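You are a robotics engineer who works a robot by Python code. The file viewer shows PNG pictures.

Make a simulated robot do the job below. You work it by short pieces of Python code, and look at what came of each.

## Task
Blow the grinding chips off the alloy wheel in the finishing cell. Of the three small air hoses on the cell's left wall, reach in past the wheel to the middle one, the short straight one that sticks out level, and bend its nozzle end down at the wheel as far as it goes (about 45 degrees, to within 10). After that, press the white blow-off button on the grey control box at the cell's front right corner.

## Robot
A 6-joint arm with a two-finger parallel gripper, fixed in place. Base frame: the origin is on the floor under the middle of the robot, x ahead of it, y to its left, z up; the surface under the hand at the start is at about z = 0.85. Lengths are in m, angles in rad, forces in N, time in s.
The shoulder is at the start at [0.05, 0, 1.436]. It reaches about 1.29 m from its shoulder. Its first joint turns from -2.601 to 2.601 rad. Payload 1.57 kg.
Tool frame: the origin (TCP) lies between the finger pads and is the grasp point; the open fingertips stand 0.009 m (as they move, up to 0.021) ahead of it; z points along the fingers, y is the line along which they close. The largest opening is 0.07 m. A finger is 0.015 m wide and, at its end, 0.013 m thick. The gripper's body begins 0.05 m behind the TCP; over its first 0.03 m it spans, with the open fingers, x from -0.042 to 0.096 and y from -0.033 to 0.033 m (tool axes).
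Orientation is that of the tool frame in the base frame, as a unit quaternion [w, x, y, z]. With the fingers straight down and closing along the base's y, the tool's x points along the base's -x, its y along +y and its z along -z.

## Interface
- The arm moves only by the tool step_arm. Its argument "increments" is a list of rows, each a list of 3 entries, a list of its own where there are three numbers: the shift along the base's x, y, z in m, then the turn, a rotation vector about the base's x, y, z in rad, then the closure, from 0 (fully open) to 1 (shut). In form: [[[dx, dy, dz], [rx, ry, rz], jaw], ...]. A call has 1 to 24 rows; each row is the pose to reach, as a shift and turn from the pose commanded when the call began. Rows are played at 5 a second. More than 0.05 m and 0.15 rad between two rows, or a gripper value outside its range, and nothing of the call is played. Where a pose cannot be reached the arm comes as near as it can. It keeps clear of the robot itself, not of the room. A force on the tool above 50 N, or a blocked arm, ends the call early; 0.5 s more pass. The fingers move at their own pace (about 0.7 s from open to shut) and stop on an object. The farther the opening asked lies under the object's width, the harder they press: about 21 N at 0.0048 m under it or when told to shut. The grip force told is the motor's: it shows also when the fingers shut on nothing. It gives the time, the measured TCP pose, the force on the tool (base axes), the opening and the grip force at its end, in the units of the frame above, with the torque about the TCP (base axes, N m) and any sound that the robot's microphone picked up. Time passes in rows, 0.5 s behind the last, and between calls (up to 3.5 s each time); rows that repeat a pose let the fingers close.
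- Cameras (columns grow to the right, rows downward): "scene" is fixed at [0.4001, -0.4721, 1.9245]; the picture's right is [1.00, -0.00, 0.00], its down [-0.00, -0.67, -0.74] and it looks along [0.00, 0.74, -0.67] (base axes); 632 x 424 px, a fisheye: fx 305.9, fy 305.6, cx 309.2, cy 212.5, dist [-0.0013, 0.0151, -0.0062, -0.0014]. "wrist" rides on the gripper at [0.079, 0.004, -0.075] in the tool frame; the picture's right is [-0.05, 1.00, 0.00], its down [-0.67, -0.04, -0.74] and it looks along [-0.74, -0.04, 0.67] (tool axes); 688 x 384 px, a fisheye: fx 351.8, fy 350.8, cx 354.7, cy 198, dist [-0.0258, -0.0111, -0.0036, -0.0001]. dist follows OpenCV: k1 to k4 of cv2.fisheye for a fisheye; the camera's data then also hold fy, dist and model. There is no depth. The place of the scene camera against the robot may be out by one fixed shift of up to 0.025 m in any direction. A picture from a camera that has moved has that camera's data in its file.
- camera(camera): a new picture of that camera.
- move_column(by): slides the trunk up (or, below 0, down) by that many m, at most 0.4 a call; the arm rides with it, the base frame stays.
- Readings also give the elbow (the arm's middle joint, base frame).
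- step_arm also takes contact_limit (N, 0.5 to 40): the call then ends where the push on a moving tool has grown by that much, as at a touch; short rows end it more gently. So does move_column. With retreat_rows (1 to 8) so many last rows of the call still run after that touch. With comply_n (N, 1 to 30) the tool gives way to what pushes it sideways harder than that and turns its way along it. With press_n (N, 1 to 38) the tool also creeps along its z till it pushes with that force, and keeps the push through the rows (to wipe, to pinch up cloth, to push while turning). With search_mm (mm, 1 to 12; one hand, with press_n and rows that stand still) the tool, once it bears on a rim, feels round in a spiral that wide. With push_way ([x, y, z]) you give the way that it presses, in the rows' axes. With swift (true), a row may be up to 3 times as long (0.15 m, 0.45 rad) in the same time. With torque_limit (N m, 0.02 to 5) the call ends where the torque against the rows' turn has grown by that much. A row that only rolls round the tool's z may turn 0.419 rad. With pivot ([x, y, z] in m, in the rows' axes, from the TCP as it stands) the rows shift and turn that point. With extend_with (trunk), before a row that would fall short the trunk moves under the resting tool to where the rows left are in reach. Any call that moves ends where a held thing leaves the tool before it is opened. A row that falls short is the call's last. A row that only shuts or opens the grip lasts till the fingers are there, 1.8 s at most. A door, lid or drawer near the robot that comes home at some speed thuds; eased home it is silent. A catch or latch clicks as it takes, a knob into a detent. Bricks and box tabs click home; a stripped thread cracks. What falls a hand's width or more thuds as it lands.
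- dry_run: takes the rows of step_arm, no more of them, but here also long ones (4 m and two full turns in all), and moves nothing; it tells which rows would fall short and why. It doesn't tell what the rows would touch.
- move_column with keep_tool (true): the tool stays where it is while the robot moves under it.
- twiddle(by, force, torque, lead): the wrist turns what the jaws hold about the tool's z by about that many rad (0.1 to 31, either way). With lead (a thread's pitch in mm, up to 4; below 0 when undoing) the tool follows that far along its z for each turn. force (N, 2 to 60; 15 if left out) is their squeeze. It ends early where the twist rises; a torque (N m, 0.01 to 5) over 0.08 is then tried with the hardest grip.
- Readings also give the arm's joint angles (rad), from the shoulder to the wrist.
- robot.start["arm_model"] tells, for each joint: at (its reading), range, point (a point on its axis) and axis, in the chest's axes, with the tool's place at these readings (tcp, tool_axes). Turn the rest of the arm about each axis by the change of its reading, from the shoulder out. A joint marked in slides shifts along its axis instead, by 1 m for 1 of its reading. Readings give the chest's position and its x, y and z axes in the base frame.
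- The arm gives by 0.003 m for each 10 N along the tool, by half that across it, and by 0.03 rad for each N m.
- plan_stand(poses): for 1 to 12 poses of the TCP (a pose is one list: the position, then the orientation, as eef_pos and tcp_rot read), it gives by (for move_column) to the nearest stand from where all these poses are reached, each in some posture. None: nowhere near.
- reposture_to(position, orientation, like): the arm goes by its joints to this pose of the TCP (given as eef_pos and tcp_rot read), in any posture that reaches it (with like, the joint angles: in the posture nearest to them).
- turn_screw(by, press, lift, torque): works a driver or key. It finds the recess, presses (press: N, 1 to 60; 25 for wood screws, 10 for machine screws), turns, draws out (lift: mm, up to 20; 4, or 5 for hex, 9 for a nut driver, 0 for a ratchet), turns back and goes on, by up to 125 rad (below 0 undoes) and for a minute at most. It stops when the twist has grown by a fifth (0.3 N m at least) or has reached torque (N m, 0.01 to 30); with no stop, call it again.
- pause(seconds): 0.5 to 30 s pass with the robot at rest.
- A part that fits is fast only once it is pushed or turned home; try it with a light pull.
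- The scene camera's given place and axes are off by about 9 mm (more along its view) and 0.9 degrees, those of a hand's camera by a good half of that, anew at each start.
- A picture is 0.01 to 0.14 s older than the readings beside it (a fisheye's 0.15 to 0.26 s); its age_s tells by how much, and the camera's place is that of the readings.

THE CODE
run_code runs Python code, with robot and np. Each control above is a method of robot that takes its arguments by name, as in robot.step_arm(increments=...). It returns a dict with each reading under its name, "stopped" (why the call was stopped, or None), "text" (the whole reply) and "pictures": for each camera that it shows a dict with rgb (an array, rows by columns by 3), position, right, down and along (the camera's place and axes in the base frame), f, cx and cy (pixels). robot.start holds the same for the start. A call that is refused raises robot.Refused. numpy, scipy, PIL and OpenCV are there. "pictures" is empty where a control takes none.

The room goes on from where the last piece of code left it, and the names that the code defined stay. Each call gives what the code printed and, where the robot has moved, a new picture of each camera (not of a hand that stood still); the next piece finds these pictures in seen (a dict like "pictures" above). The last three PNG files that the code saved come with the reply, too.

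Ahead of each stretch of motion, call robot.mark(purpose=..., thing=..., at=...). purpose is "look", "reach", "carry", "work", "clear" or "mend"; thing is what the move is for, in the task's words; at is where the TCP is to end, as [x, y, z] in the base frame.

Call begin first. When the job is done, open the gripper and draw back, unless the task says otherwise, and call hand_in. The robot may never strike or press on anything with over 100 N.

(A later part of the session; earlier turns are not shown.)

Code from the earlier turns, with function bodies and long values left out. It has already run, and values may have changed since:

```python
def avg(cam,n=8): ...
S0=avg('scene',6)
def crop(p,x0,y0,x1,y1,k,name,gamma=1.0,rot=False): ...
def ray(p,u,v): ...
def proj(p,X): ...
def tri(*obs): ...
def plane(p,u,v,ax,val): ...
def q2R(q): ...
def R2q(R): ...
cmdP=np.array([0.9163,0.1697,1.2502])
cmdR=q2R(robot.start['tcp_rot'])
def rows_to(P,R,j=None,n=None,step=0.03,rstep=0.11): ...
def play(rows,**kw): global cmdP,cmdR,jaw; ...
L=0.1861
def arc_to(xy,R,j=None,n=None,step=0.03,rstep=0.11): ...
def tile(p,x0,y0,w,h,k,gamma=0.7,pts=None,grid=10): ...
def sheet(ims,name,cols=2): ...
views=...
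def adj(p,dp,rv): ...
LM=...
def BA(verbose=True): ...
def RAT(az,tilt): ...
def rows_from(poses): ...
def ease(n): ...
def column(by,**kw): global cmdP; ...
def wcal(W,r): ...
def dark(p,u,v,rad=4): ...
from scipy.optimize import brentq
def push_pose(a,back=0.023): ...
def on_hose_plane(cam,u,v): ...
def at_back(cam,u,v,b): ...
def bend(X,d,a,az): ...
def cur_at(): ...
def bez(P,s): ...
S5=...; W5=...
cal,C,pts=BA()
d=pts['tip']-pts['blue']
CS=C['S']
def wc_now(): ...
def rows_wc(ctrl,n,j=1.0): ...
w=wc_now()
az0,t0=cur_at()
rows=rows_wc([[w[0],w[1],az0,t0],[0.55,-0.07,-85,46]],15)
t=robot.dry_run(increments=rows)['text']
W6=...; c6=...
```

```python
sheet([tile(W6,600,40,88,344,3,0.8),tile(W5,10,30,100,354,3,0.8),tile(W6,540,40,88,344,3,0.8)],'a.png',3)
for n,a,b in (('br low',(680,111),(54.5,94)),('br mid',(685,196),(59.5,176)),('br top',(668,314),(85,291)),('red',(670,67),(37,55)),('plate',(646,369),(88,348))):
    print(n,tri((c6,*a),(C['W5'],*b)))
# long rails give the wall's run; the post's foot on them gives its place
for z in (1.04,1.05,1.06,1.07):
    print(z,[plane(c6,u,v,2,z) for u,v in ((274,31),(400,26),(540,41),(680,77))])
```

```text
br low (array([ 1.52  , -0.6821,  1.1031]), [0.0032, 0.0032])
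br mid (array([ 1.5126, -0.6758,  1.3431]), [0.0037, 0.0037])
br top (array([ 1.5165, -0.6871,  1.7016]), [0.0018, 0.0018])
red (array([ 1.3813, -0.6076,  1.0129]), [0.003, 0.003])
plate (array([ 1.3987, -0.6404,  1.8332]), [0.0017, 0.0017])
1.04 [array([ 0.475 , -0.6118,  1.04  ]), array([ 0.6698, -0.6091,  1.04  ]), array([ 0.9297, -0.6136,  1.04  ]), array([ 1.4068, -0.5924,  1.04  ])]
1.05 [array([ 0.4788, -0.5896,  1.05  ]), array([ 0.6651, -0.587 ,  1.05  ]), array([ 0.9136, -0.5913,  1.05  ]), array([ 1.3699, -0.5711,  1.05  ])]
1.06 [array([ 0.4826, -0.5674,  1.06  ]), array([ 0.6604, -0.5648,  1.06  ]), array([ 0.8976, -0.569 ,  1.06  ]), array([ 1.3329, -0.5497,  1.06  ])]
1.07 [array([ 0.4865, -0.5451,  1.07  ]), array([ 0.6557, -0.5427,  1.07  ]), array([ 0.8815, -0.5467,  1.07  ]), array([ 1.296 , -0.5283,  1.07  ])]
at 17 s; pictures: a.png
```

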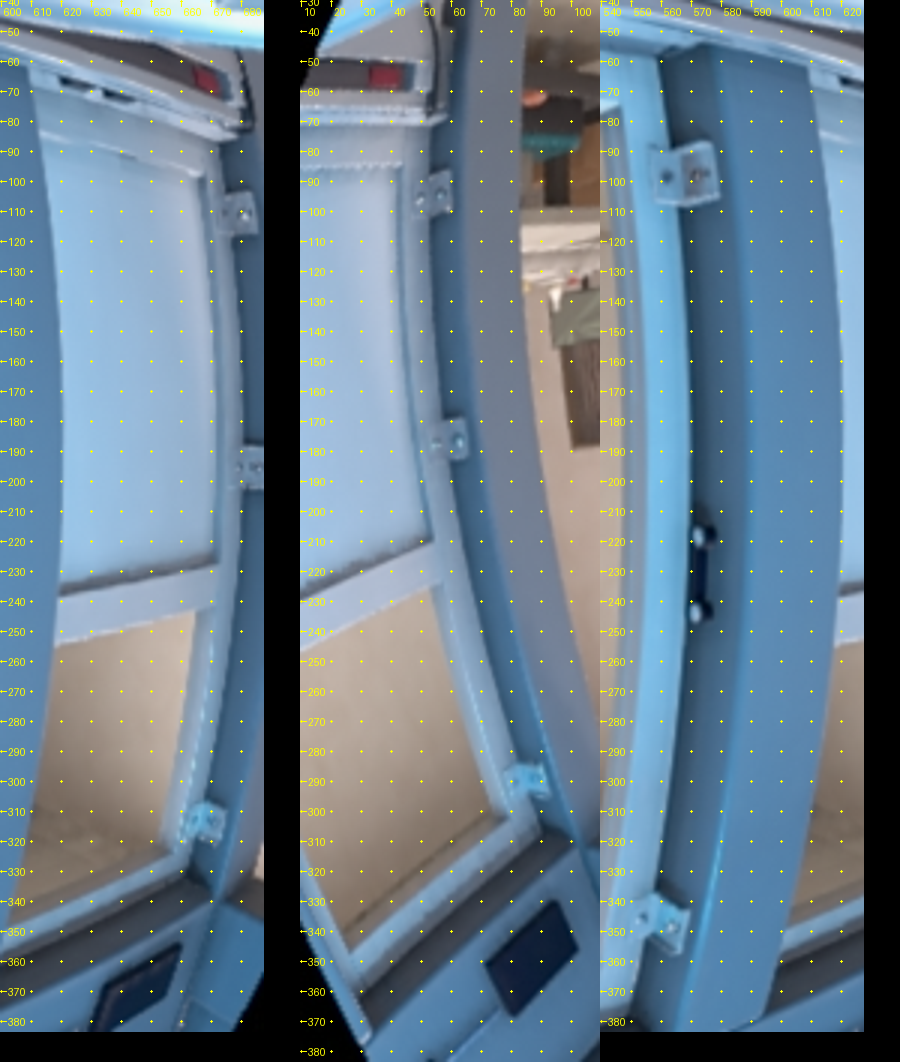

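```python
SH=np.array([0.05,0.0])
def rows_polar(ctrl,n,j=1.0,show=False):
    poses=[]
    for s in ease(n):
        q=bez(ctrl,s); R=RAT(q[2],q[3]); w=SH+q[1]*np.array([np.cos(np.radians(q[0])),np.sin(np.radians(q[0]))])
        poses.append((w+R.apply([0,0,L])[:2],R,j))
        if show: print(np.round(w,3),np.round(w+R.apply([0,0,L+0.021])[:2],3))
    return rows_from(poses)
w=wc_now()[:2]-SH; az0,t0=cur_at(); y0=np.degrees(np.arctan2(w[1],w[0])); r0=np.linalg.norm(w)
rows=rows_polar([[y0,r0,az0,t0],[-37,0.495,-80,44],[-68,0.49,-65,42],[-96,0.59,-38,42]],24,show=True)
print(np.max(np.linalg.norm(np.diff([[0,0,0]]+[q[0] for q in rows],axis=0),axis=1)))
t=robot.dry_run(increments=rows)['text']; print(t)
if 'every row' in t:
    robot.mark(purpose='reach',thing='white blow-off button on the grey control box',at=list(cmdP+rows[-1][0]))
    r=play(rows)
    W7=avg('wrist',4); c7=wcal(W7,r)
    views['W7']=(W7,np.array(r['eef_pos']),q2R(r['tcp_rot']))
    crop(W7,0,0,688,384,2,'w.png',0.8,True)
```

```text
[ 0.547 -0.088] [ 0.56  -0.236]
[ 0.542 -0.109] [ 0.557 -0.256]
[ 0.535 -0.133] [ 0.551 -0.28 ]
[ 0.526 -0.159] [ 0.544 -0.305]
[ 0.514 -0.188] [ 0.535 -0.333]
[ 0.5   -0.218] [ 0.524 -0.362]
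[ 0.483 -0.249] [ 0.51  -0.392]
[ 0.464 -0.281] [ 0.494 -0.422]
[ 0.441 -0.312] [ 0.476 -0.452]
[ 0.416 -0.343] [ 0.455 -0.481]
[ 0.389 -0.373] [ 0.433 -0.508]
[ 0.359 -0.401] [ 0.408 -0.534]
[ 0.328 -0.428] [ 0.382 -0.558]
[ 0.295 -0.452] [ 0.355 -0.58 ]
[ 0.261 -0.475] [ 0.327 -0.599]
[ 0.226 -0.496] [ 0.298 -0.616]
[ 0.191 -0.514] [ 0.269 -0.63 ]
[ 0.157 -0.531] [ 0.241 -0.642]
[ 0.123 -0.545] [ 0.213 -0.651]
[ 0.091 -0.557] [ 0.185 -0.659]
[ 0.061 -0.567] [ 0.16  -0.664]
[ 0.033 -0.575] [ 0.136 -0.668]
[ 0.009 -0.582] [ 0.115 -0.671]
[-0.012 -0.587] [ 0.098 -0.672]
0.03611408411724962
every row is in reach
clock: 22.2
eef_pos: [0.0877, -0.6609, 1.2622]
tcp_rot: [0.339, 0.304, 0.882, -0.118]
contact_force: [-1.2, -0.1, -1.0]
wrist_torque: [0.0, 0.02, 0.06]
width: 0.0001
gripper_force: 17.6
joint angles: [1.674, 0.0, 0.047, 0.061, 0.651, -1.204, -1.134]
elbow: [-0.0019, -0.4829, 1.4039]
joints allow a turn about the tool's z of: [4.014, -1.745]
trunk travel left (down, up): [-0.896, 0.074]
chest position: [0.0002, 0.0, 1.4001]
chest axes: [[1.0, 0.0, 0.0001], [0.0, 1.0, 0.0001], [-0.0001, -0.0001, 1.0]]
at 22 s; pictures: scene, wrist, w.png
```

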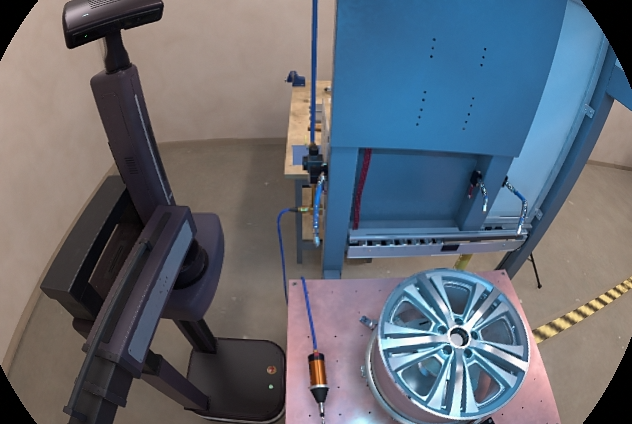

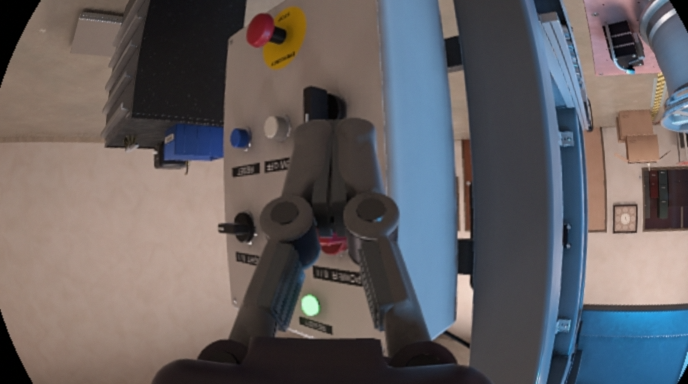

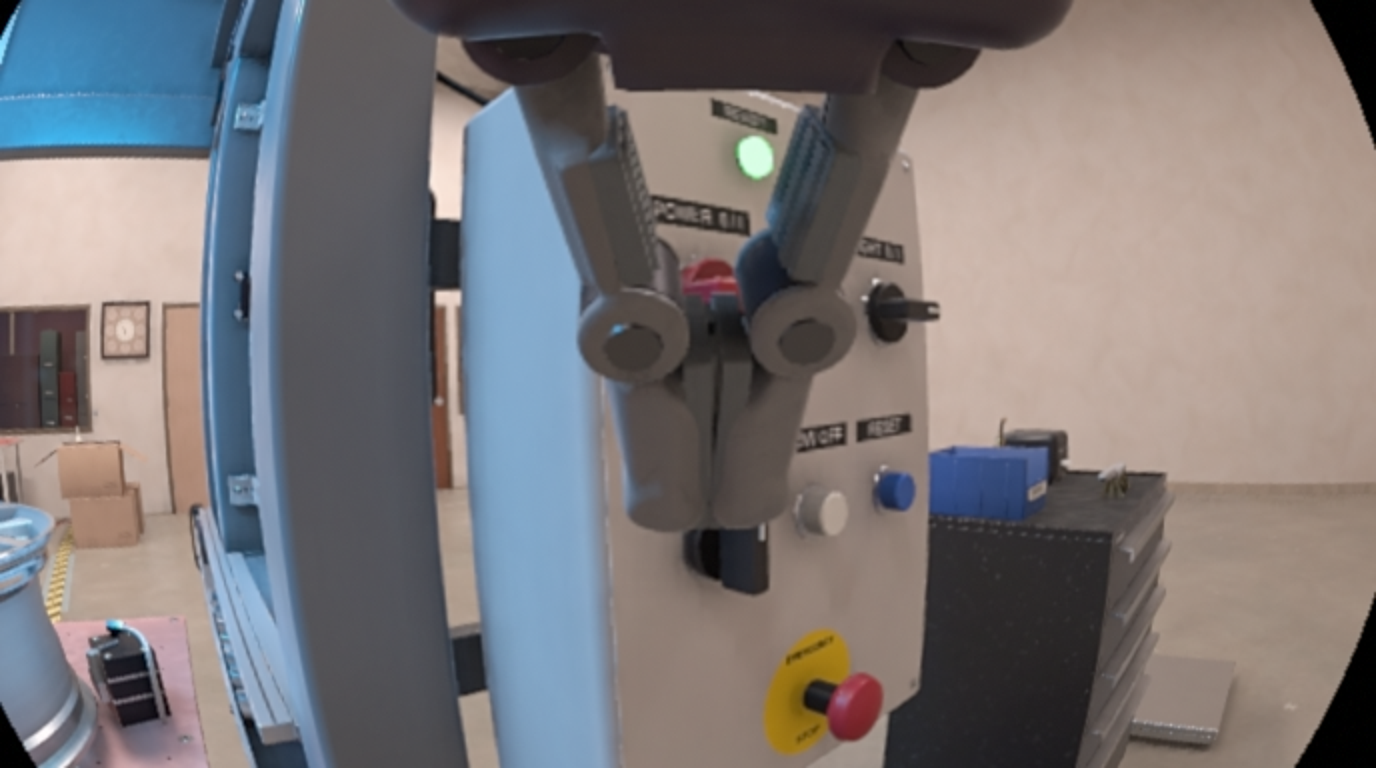

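```python
tile(W7,210,0,190,200,5,0.8).save('a.png')
print(c7['position'])
def inter2(a,b):
    (o1,d1),(o2,d2)=a,b; t=np.linalg.solve(np.array([d1[:2],-d2[:2]]).T,(o2-o1)[:2]); return (o1+d1*t[0])[:2]
e=inter2(ray(c6,177.5,150),ray(c7,384,150)); print('front-left edge',e)
print('post edge',inter2(ray(c6,214.5,150),ray(c7,552,150)))
print('knob',tri((c6,175.5,137.5),(c7,308,88)))
for x in (0.22,0.23,0.24,0.25,0.26):
    print(x,'white',plane(c7,271,127.5,0,x-0.012),'blue',plane(c7,237,138.5,0,x-0.012),'edge',plane(c7,223,150,0,x),'labels',plane(c7,232.5,168,0,x),plane(c7,289,158,0,x))
```

```text
[ 0.016  -0.5952  1.2661]
front-left edge [ 0.2464 -0.7565]
post edge [ 0.3705 -0.6401]
knob (array([ 0.2155, -0.8112,  1.1692]), [0.0009, 0.0009])
0.22 white [ 0.208  -0.8546  1.1989] blue [ 0.208  -0.9166  1.1993] edge [ 0.22   -0.9704  1.2037] labels [ 0.22   -0.9473  1.2278] [ 0.22   -0.8435  1.2282]
0.23 white [ 0.218  -0.8681  1.1954] blue [ 0.218  -0.9333  1.1959] edge [ 0.23   -0.9888  1.2006] labels [ 0.23   -0.9646  1.2259] [ 0.23   -0.8556  1.2264]
0.24 white [ 0.228  -0.8817  1.1919] blue [ 0.228  -0.9501  1.1924] edge [ 0.24   -1.0072  1.1976] labels [ 0.24   -0.9818  1.224 ] [ 0.24   -0.8678  1.2245]
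0.25 white [ 0.238  -0.8952  1.1884] blue [ 0.238  -0.9668  1.1889] edge [ 0.25   -1.0256  1.1945] labels [ 0.25   -0.9991  1.2221] [ 0.25   -0.88    1.2226]
0.26 white [ 0.248  -0.9087  1.1848] blue [ 0.248  -0.9835  1.1854] edge [ 0.26   -1.044   1.1915] labels [ 0.26   -1.0163  1.2202] [ 0.26   -0.8921  1.2208]
at 22 s; pictures: a.png
```

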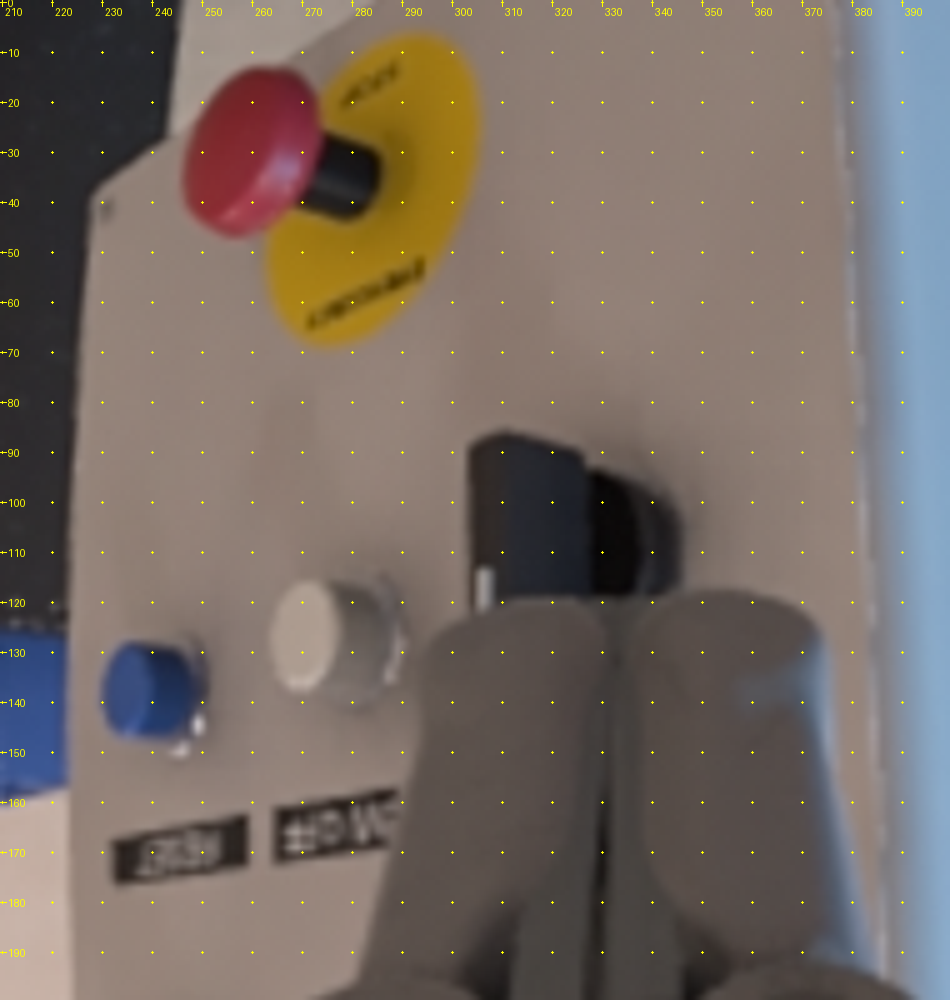

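```python
robot.mark(purpose='reach',thing='white blow-off button on the grey control box',at=[0.17,-0.884,1.193])
r=column(-0.151)
W8=avg('wrist',4); c8=wcal(W8,r)
views['W8']=(W8,np.array(r['eef_pos']),q2R(r['tcp_rot']))
pp=proj(c8,[[0.23,-0.884,1.191]]); print(pp)
tile(W8,210,120,190,200,5,0.8,pp).save('a.png')
```

```text
clock: 24.5
eef_pos: [0.0874, -0.6627, 1.1105]
tcp_rot: [0.337, 0.305, 0.883, -0.118]
contact_force: [-1.5, 0.2, 0.2]
wrist_torque: [-0.01, -0.06, 0.0]
width: 0.0001
gripper_force: 17.6
joint angles: [1.672, 0.0, 0.047, 0.061, 0.648, -1.204, -1.133]
elbow: [-0.0015, -0.4874, 1.2501]
trunk travel left (down, up): [-0.745, 0.225]
chest position: [0.0002, 0.0003, 1.2505]
chest axes: [[1.0, 0.0, 0.0002], [0.0, 1.0, 0.0], [-0.0002, 0.0, 1.0]]
[[276.3453 275.5815]]
at 24 s; pictures: scene, wrist, a.png
```

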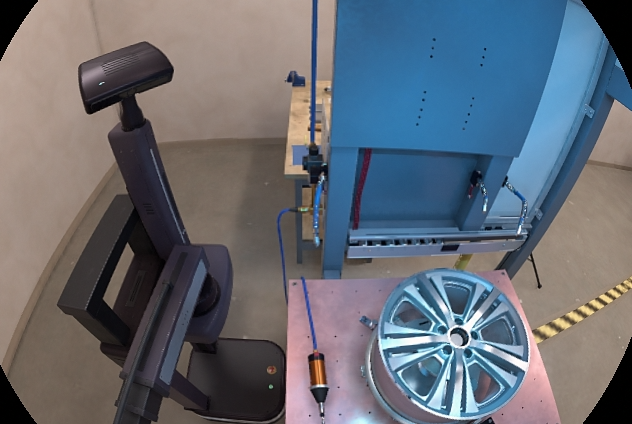

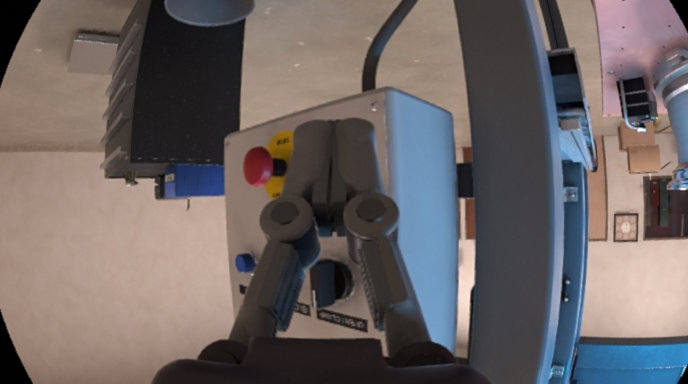

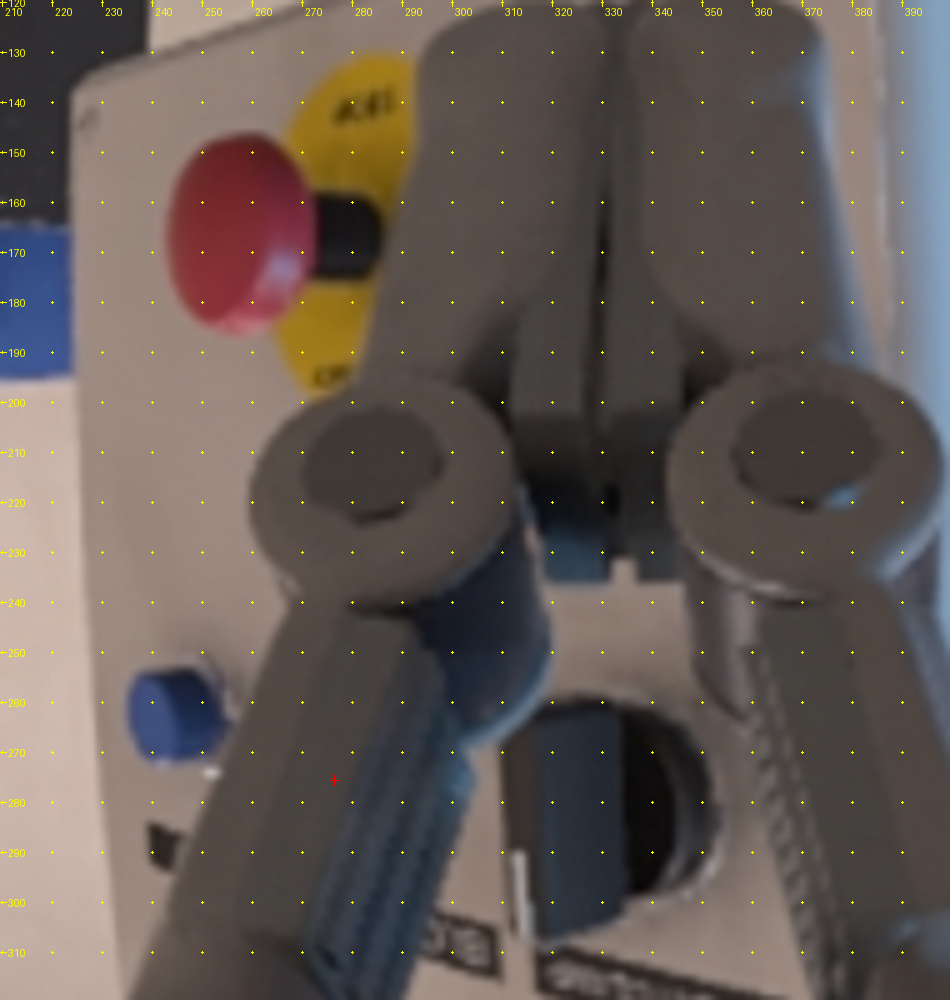

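```python
bl=tri((c7,235.3,137.5),(c8,240,262.3)); print('blue face',bl)
print('estop',tri((c7,257.5,28),(c8,255,165.5)))
print('screw',tri((c7,230.5,41.5),(c8,227.3,143.5)),'label',tri((c7,232,167.5),(c8,239,284)),'knob mark',tri((c7,306.5,113),(c8,313.5,290)))
B=plane(c7,270.7,126.7,0,bl[0][0]); print('white',B)
WZ=cmdP[2]-L*cmdR.apply([0,0,1])[2]
tl=brentq(lambda f: WZ+RAT(0,f).apply([-0.0075,0,L+0.021])[2]-(B[2]+0.002),50,95); print('tilt',tl)
Rb=RAT(0,tl); wb=(B-[0.035,0,0])-Rb.apply([-0.0075,0,L+0.021]); print(wb)
if abs(B[0]-0.23)<0.015:
    w=wc_now(); az0,t0=cur_at()
    rows=rows_wc([[w[0],w[1],az0,t0],[wb[0]-0.03,wb[1]+0.08,-8,tl-5],[wb[0],wb[1],0,tl]],13)
    t=robot.dry_run(increments=rows)['text']; print(t)
    if 'every row' in t:
        robot.mark(purpose='reach',thing='white blow-off button on the grey control box',at=list(cmdP+rows[-1][0]))
        r=play(rows)
        W9=avg('wrist',4); c9=wcal(W9,r)
        views['W9']=(W9,np.array(r['eef_pos']),q2R(r['tcp_rot']))
        pp=proj(c9,[B]); print(pp,cmdP)
        tile(W9,250,0,170,160,6,0.8,pp).save('a.png')
```

```text
blue face (array([ 0.2366, -0.968 ,  1.1875]), [0.0004, 0.0004])
estop (array([ 0.2118, -0.888 ,  1.0782]), [0.0006, 0.0006])
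screw (array([ 0.2494, -1.0138,  1.0339]), [0.0011, 0.0011]) label (array([ 0.2481, -0.9957,  1.2218]), [0.0007, 0.0007]) knob mark (array([ 0.2167, -0.8143,  1.1921]), [0.0003, 0.0003])
white [ 0.2366 -0.8938  1.1879]
tilt 71.00814251194757
[ 0.0034 -0.8938  1.2482]
every row is in reach
clock: 27.6
eef_pos: [0.1803, -0.8954, 1.1881]
tcp_rot: [0.581, 0.001, 0.814, 0.001]
contact_force: [-0.8, 0.1, -0.1]
wrist_torque: [0.01, 0.0, -0.01]
width: 0.0001
gripper_force: 17.4
joint angles: [1.621, 0.0, 0.201, 0.213, 1.237, -1.62, -1.585]
elbow: [0.0101, -0.7906, 1.2502]
joints allow a turn about the tool's z of: [4.538, -1.396]
trunk travel left (down, up): [-0.745, 0.225]
chest position: [0.0002, 0.0002, 1.2504]
chest axes: [[1.0, 0.0, 0.0003], [0.0, 1.0, 0.0001], [-0.0003, -0.0001, 1.0]]
[[342.5278 123.8396]] [ 0.1793 -0.8938  1.1896]
at 28 s; pictures: scene, wrist, a.png
```

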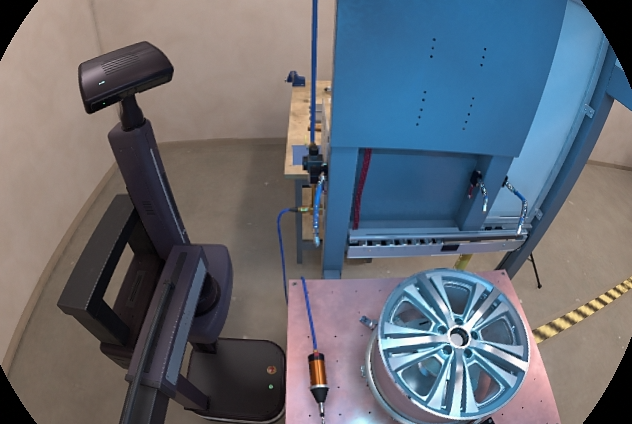

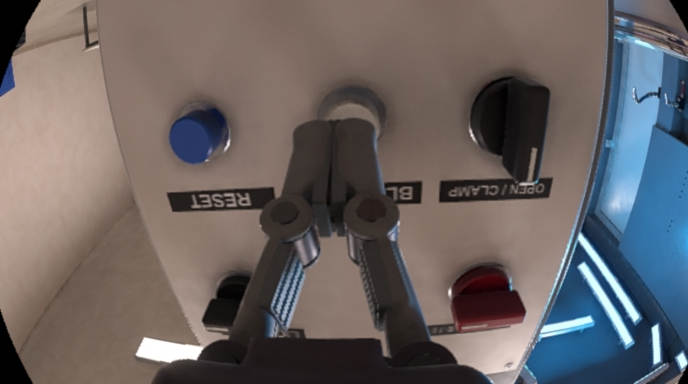

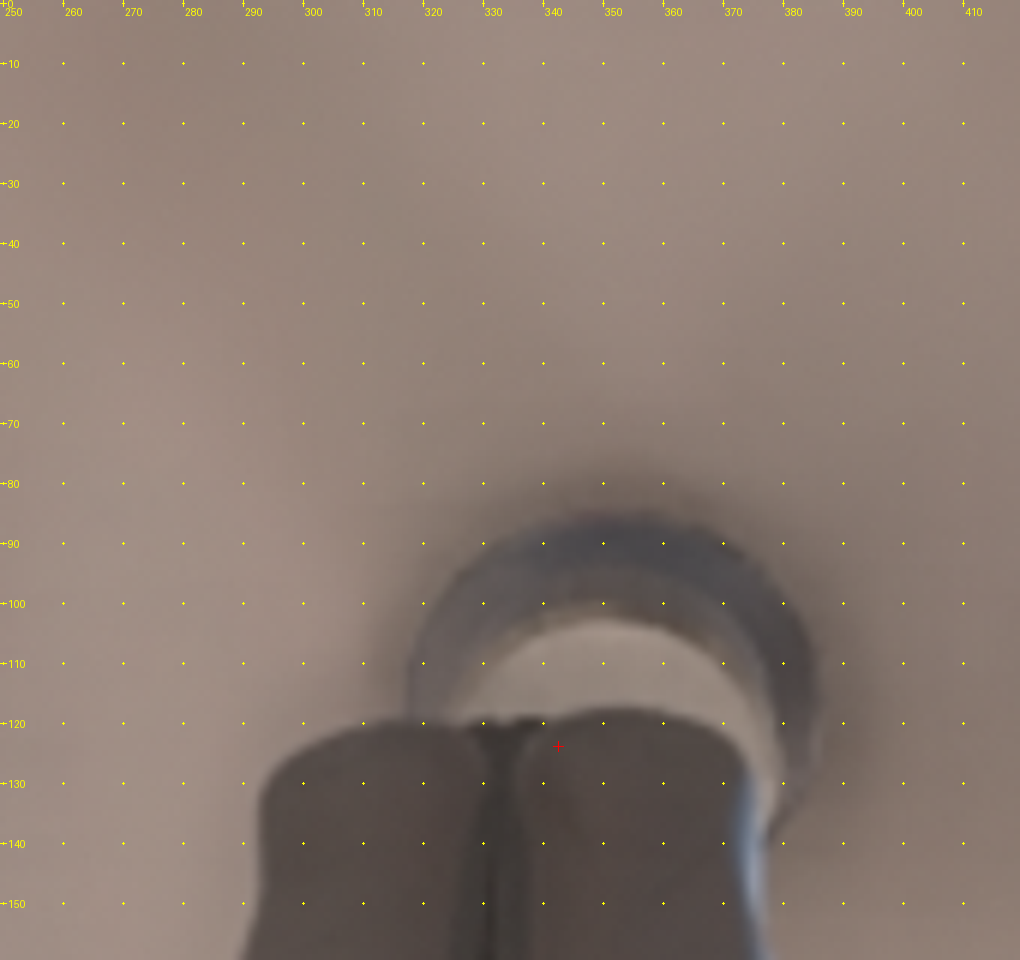

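```python
B,e=tri((c7,270.7,126.7),(c9,350.5,127.5)); print('white',B,e,'blue',tri((c7,235.3,137.5),(c8,240,262.3),(c9,189,140.5)))
B=plane(c9,350.5,127.5,0,B[0])
ft=np.array(r['eef_pos'])+q2R(r['tcp_rot']).apply([-0.0075,0,0.021]); gap=B-ft; print('fingertip',ft,'gap',gap)
xs=[0.006,0.013,0.019]+list(np.arange(0.023,gap[0]+0.016,0.002))
rows=[[[float(x),float(gap[1]*min(1,x/0.019)),0.0],[0,0,0],1.0] for x in xs]
t=robot.dry_run(increments=rows)['text']; print(t,len(rows))
if 'every row' in t and 0.025<gap[0]<0.045 and abs(gap[2])<0.005:
    Ppre=cmdP.copy()
    robot.mark(purpose='work',thing='white blow-off button',at=list(cmdP+[gap[0]+0.005,gap[1],0]))
    r=play(rows,contact_limit=15)
    W10=robot.camera(camera='wrist')['pictures']['wrist']; c10=wcal(W10,r)
    print('tip past button face',np.array(r['eef_pos'])+q2R(r['tcp_rot']).apply([-0.0075,0,0.021])-B)
    low=plane(c9,350,103,0,B[0]); pp=proj(c10,[low+[d,0,0] for d in (0,0.003,0.006,0.009)]); print(pp)
    tile(W10,260,70,150,130,6,0.8,pp).save('a.png')
```

```text
white [ 0.2341 -0.8904  1.1888] [0.0001, 0.0001] blue (array([ 0.2352, -0.9658,  1.188 ]), [0.0003, 0.001, 0.0009])
fingertip [ 0.2026 -0.8954  1.1884] gap [0.0315 0.005  0.0005]
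every row is in reach 16
clock: 31.6
eef_pos: [0.2177, -0.887, 1.1897]
tcp_rot: [0.581, 0.001, 0.814, 0.001]
contact_force: [-4.2, 0.6, -0.4]
wrist_torque: [-0.02, 0.0, 0.03]
width: 0.0001
gripper_force: 15.4
joint angles: [1.58, 0.0, 0.197, 0.209, 1.237, -1.58, -1.571]
elbow: [0.0416, -0.7873, 1.2496]
joints allow a turn about the tool's z of: [4.538, -1.396]
trunk travel left (down, up): [-0.745, 0.225]
chest position: [-0.0003, 0.0002, 1.2505]
chest axes: [[1.0, 0.0, 0.0007], [0.0, 1.0, 0.0001], [-0.0007, -0.0001, 1.0]]
heard: click
stopped in row 16: the force on the tool changed by as much as was asked; the commanded pose now lies on the row's line, as far along as the tool got
tip past button face [0.0059 0.0034 0.0011]
[[328.8345 128.3868]
 [329.5815 125.5488]
 [330.2936 122.8514]
 [330.973  120.2849]]
at 32 s; pictures: scene, wrist, a.png
```

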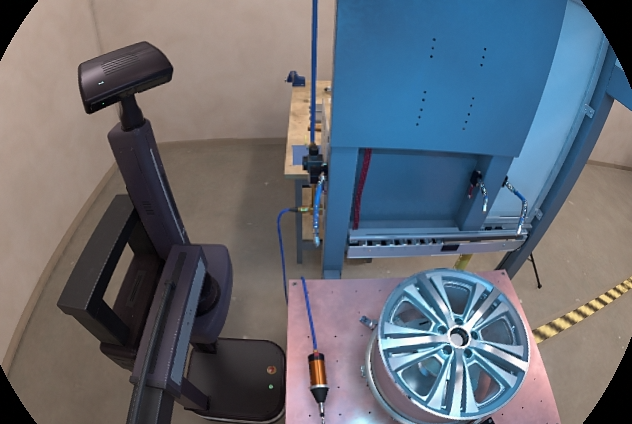

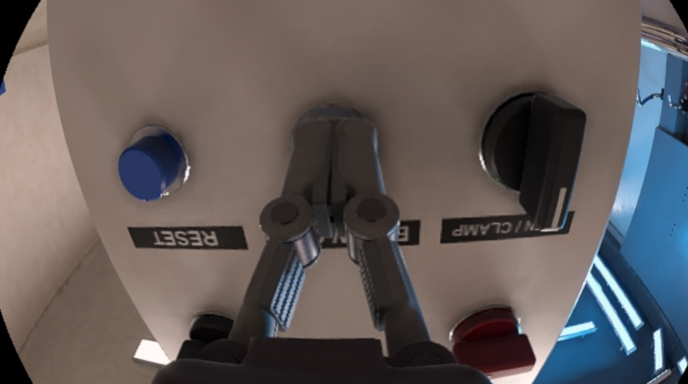

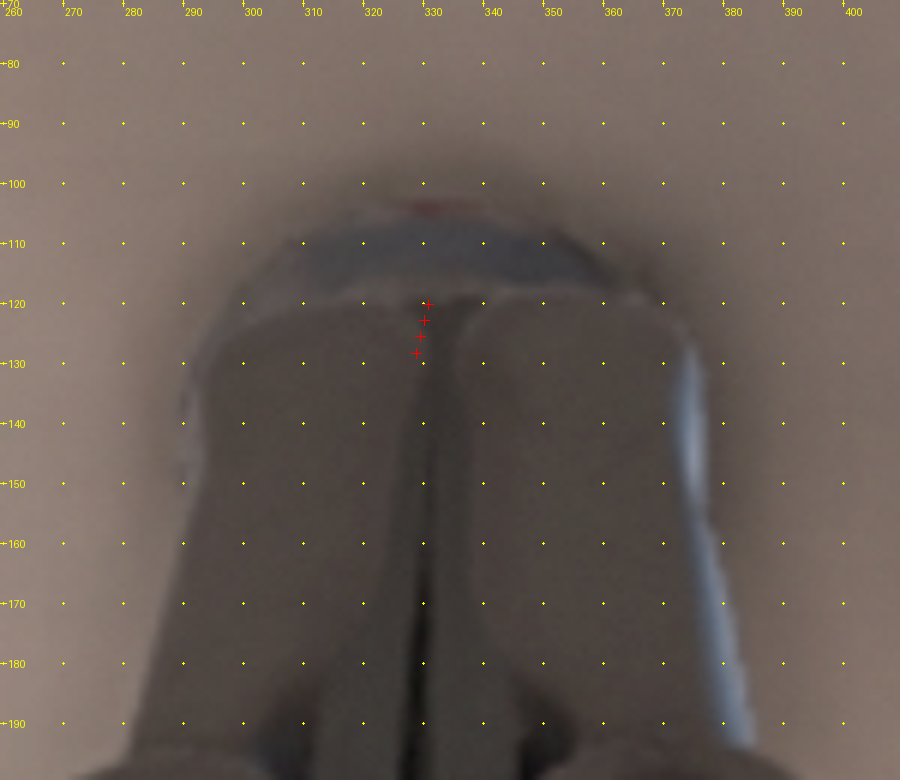

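```python
rows=[[[float(-0.13*s),0.0,0.0],[0,0,0],float(np.clip(1-(s-0.3)/0.5,0,1))] for s in ease(8)]
t=robot.dry_run(increments=rows)['text']; print(t)
if 'every row' in t:
    robot.mark(purpose='clear',thing='white blow-off button',at=list(cmdP+rows[-1][0]))
    r=play(rows)
    S11=avg('scene',4); W11=avg('wrist',3)
    sheet([tile(S5,466,166,66,76,8,0.7),tile(S11,466,166,66,76,8,0.7),tile(S0,292,176,66,76,8,0.7),tile(S11,292,176,66,76,8,0.7)],'a.png',2)
    crop(W11,0,0,688,384,2,'w.png',0.8,True)
```

```text
every row is in reach
clock: 33.9
eef_pos: [0.0892, -0.8871, 1.1903]
tcp_rot: [0.581, 0.001, 0.814, 0.001]
contact_force: [-0.1, -0.7, 0.3]
wrist_torque: [-0.01, 0.0, -0.01]
width: 0.0697
gripper_force: 0.1
joint angles: [1.724, 0.0, 0.202, 0.215, 1.234, -1.714, -1.618]
elbow: [-0.0722, -0.7888, 1.2511]
joints allow a turn about the tool's z of: [4.538, -1.396]
trunk travel left (down, up): [-0.745, 0.225]
chest position: [0.0003, 0.0002, 1.2505]
chest axes: [[1.0, 0.0, 0.0002], [0.0, 1.0, 0.0], [-0.0002, 0.0, 1.0]]
at 34 s; pictures: scene, wrist, a.png, w.png
```

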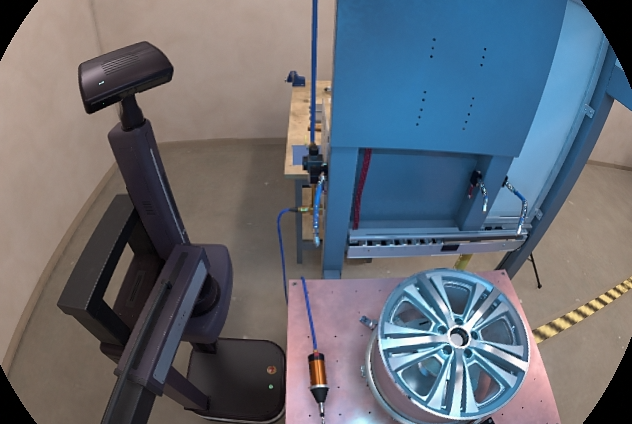

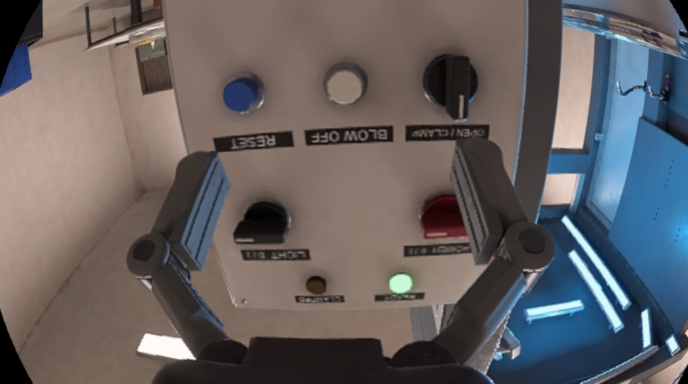

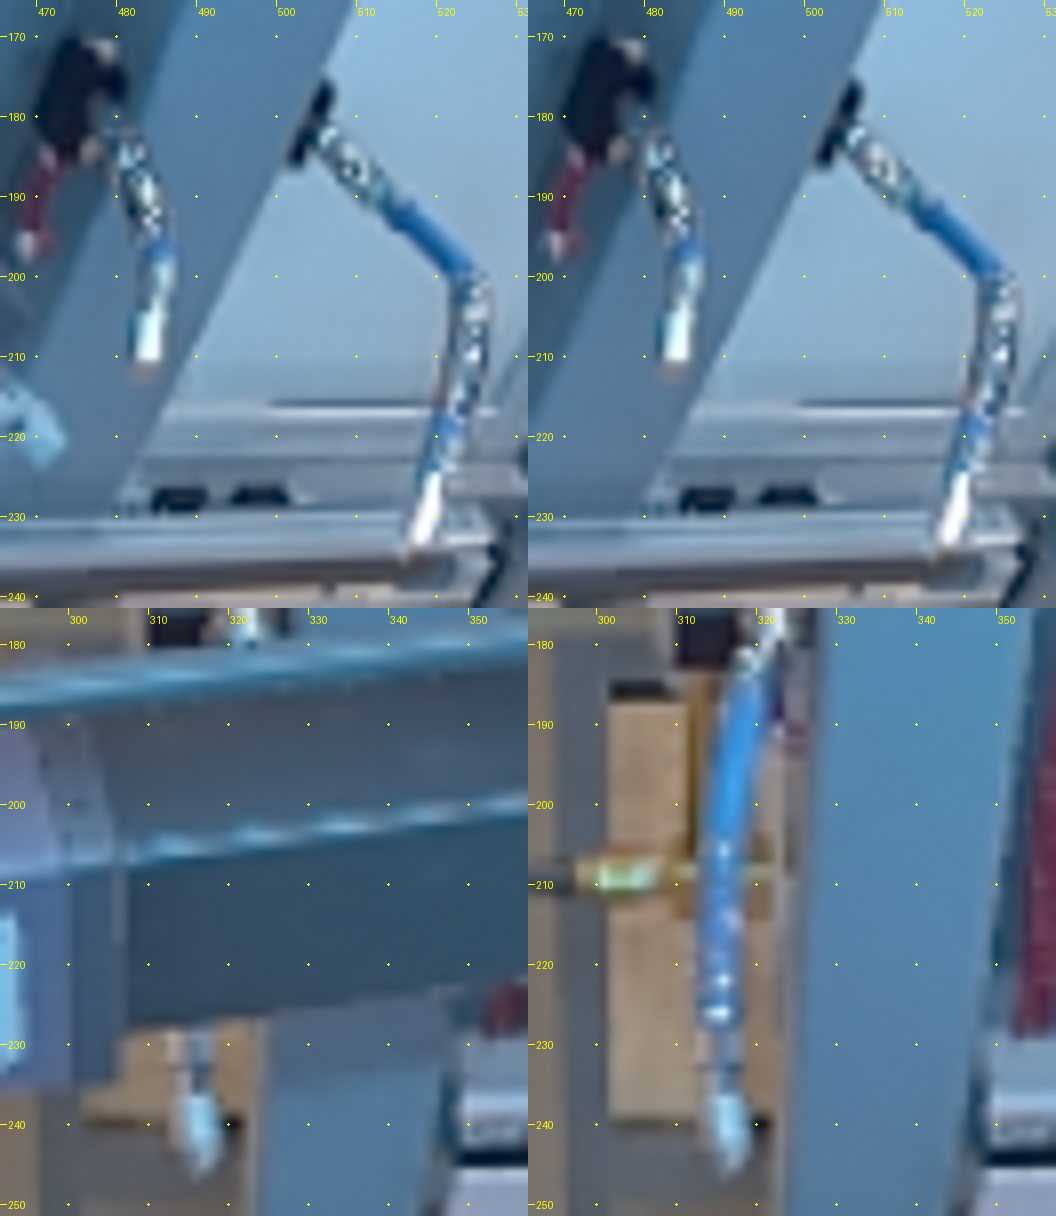

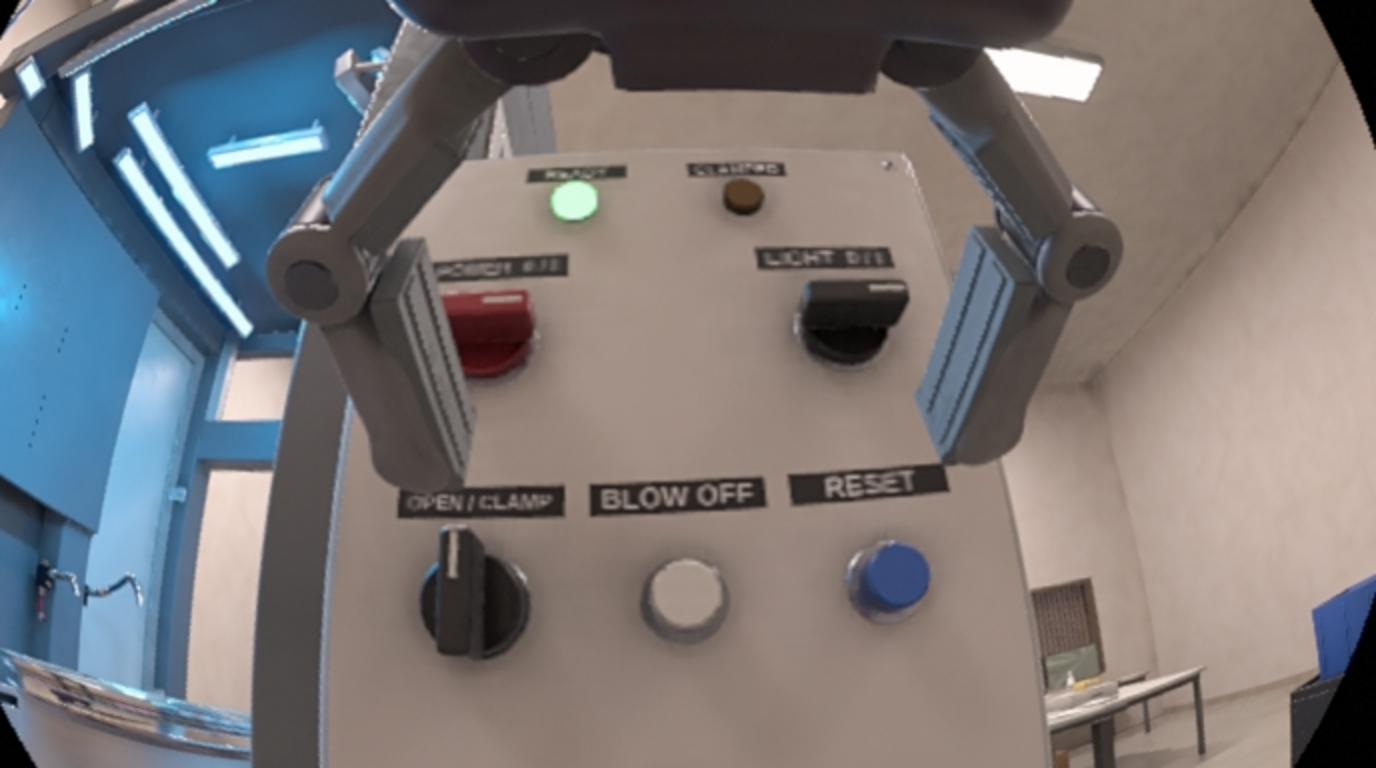

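Request:
hand_in()

```text
Handed in.
```

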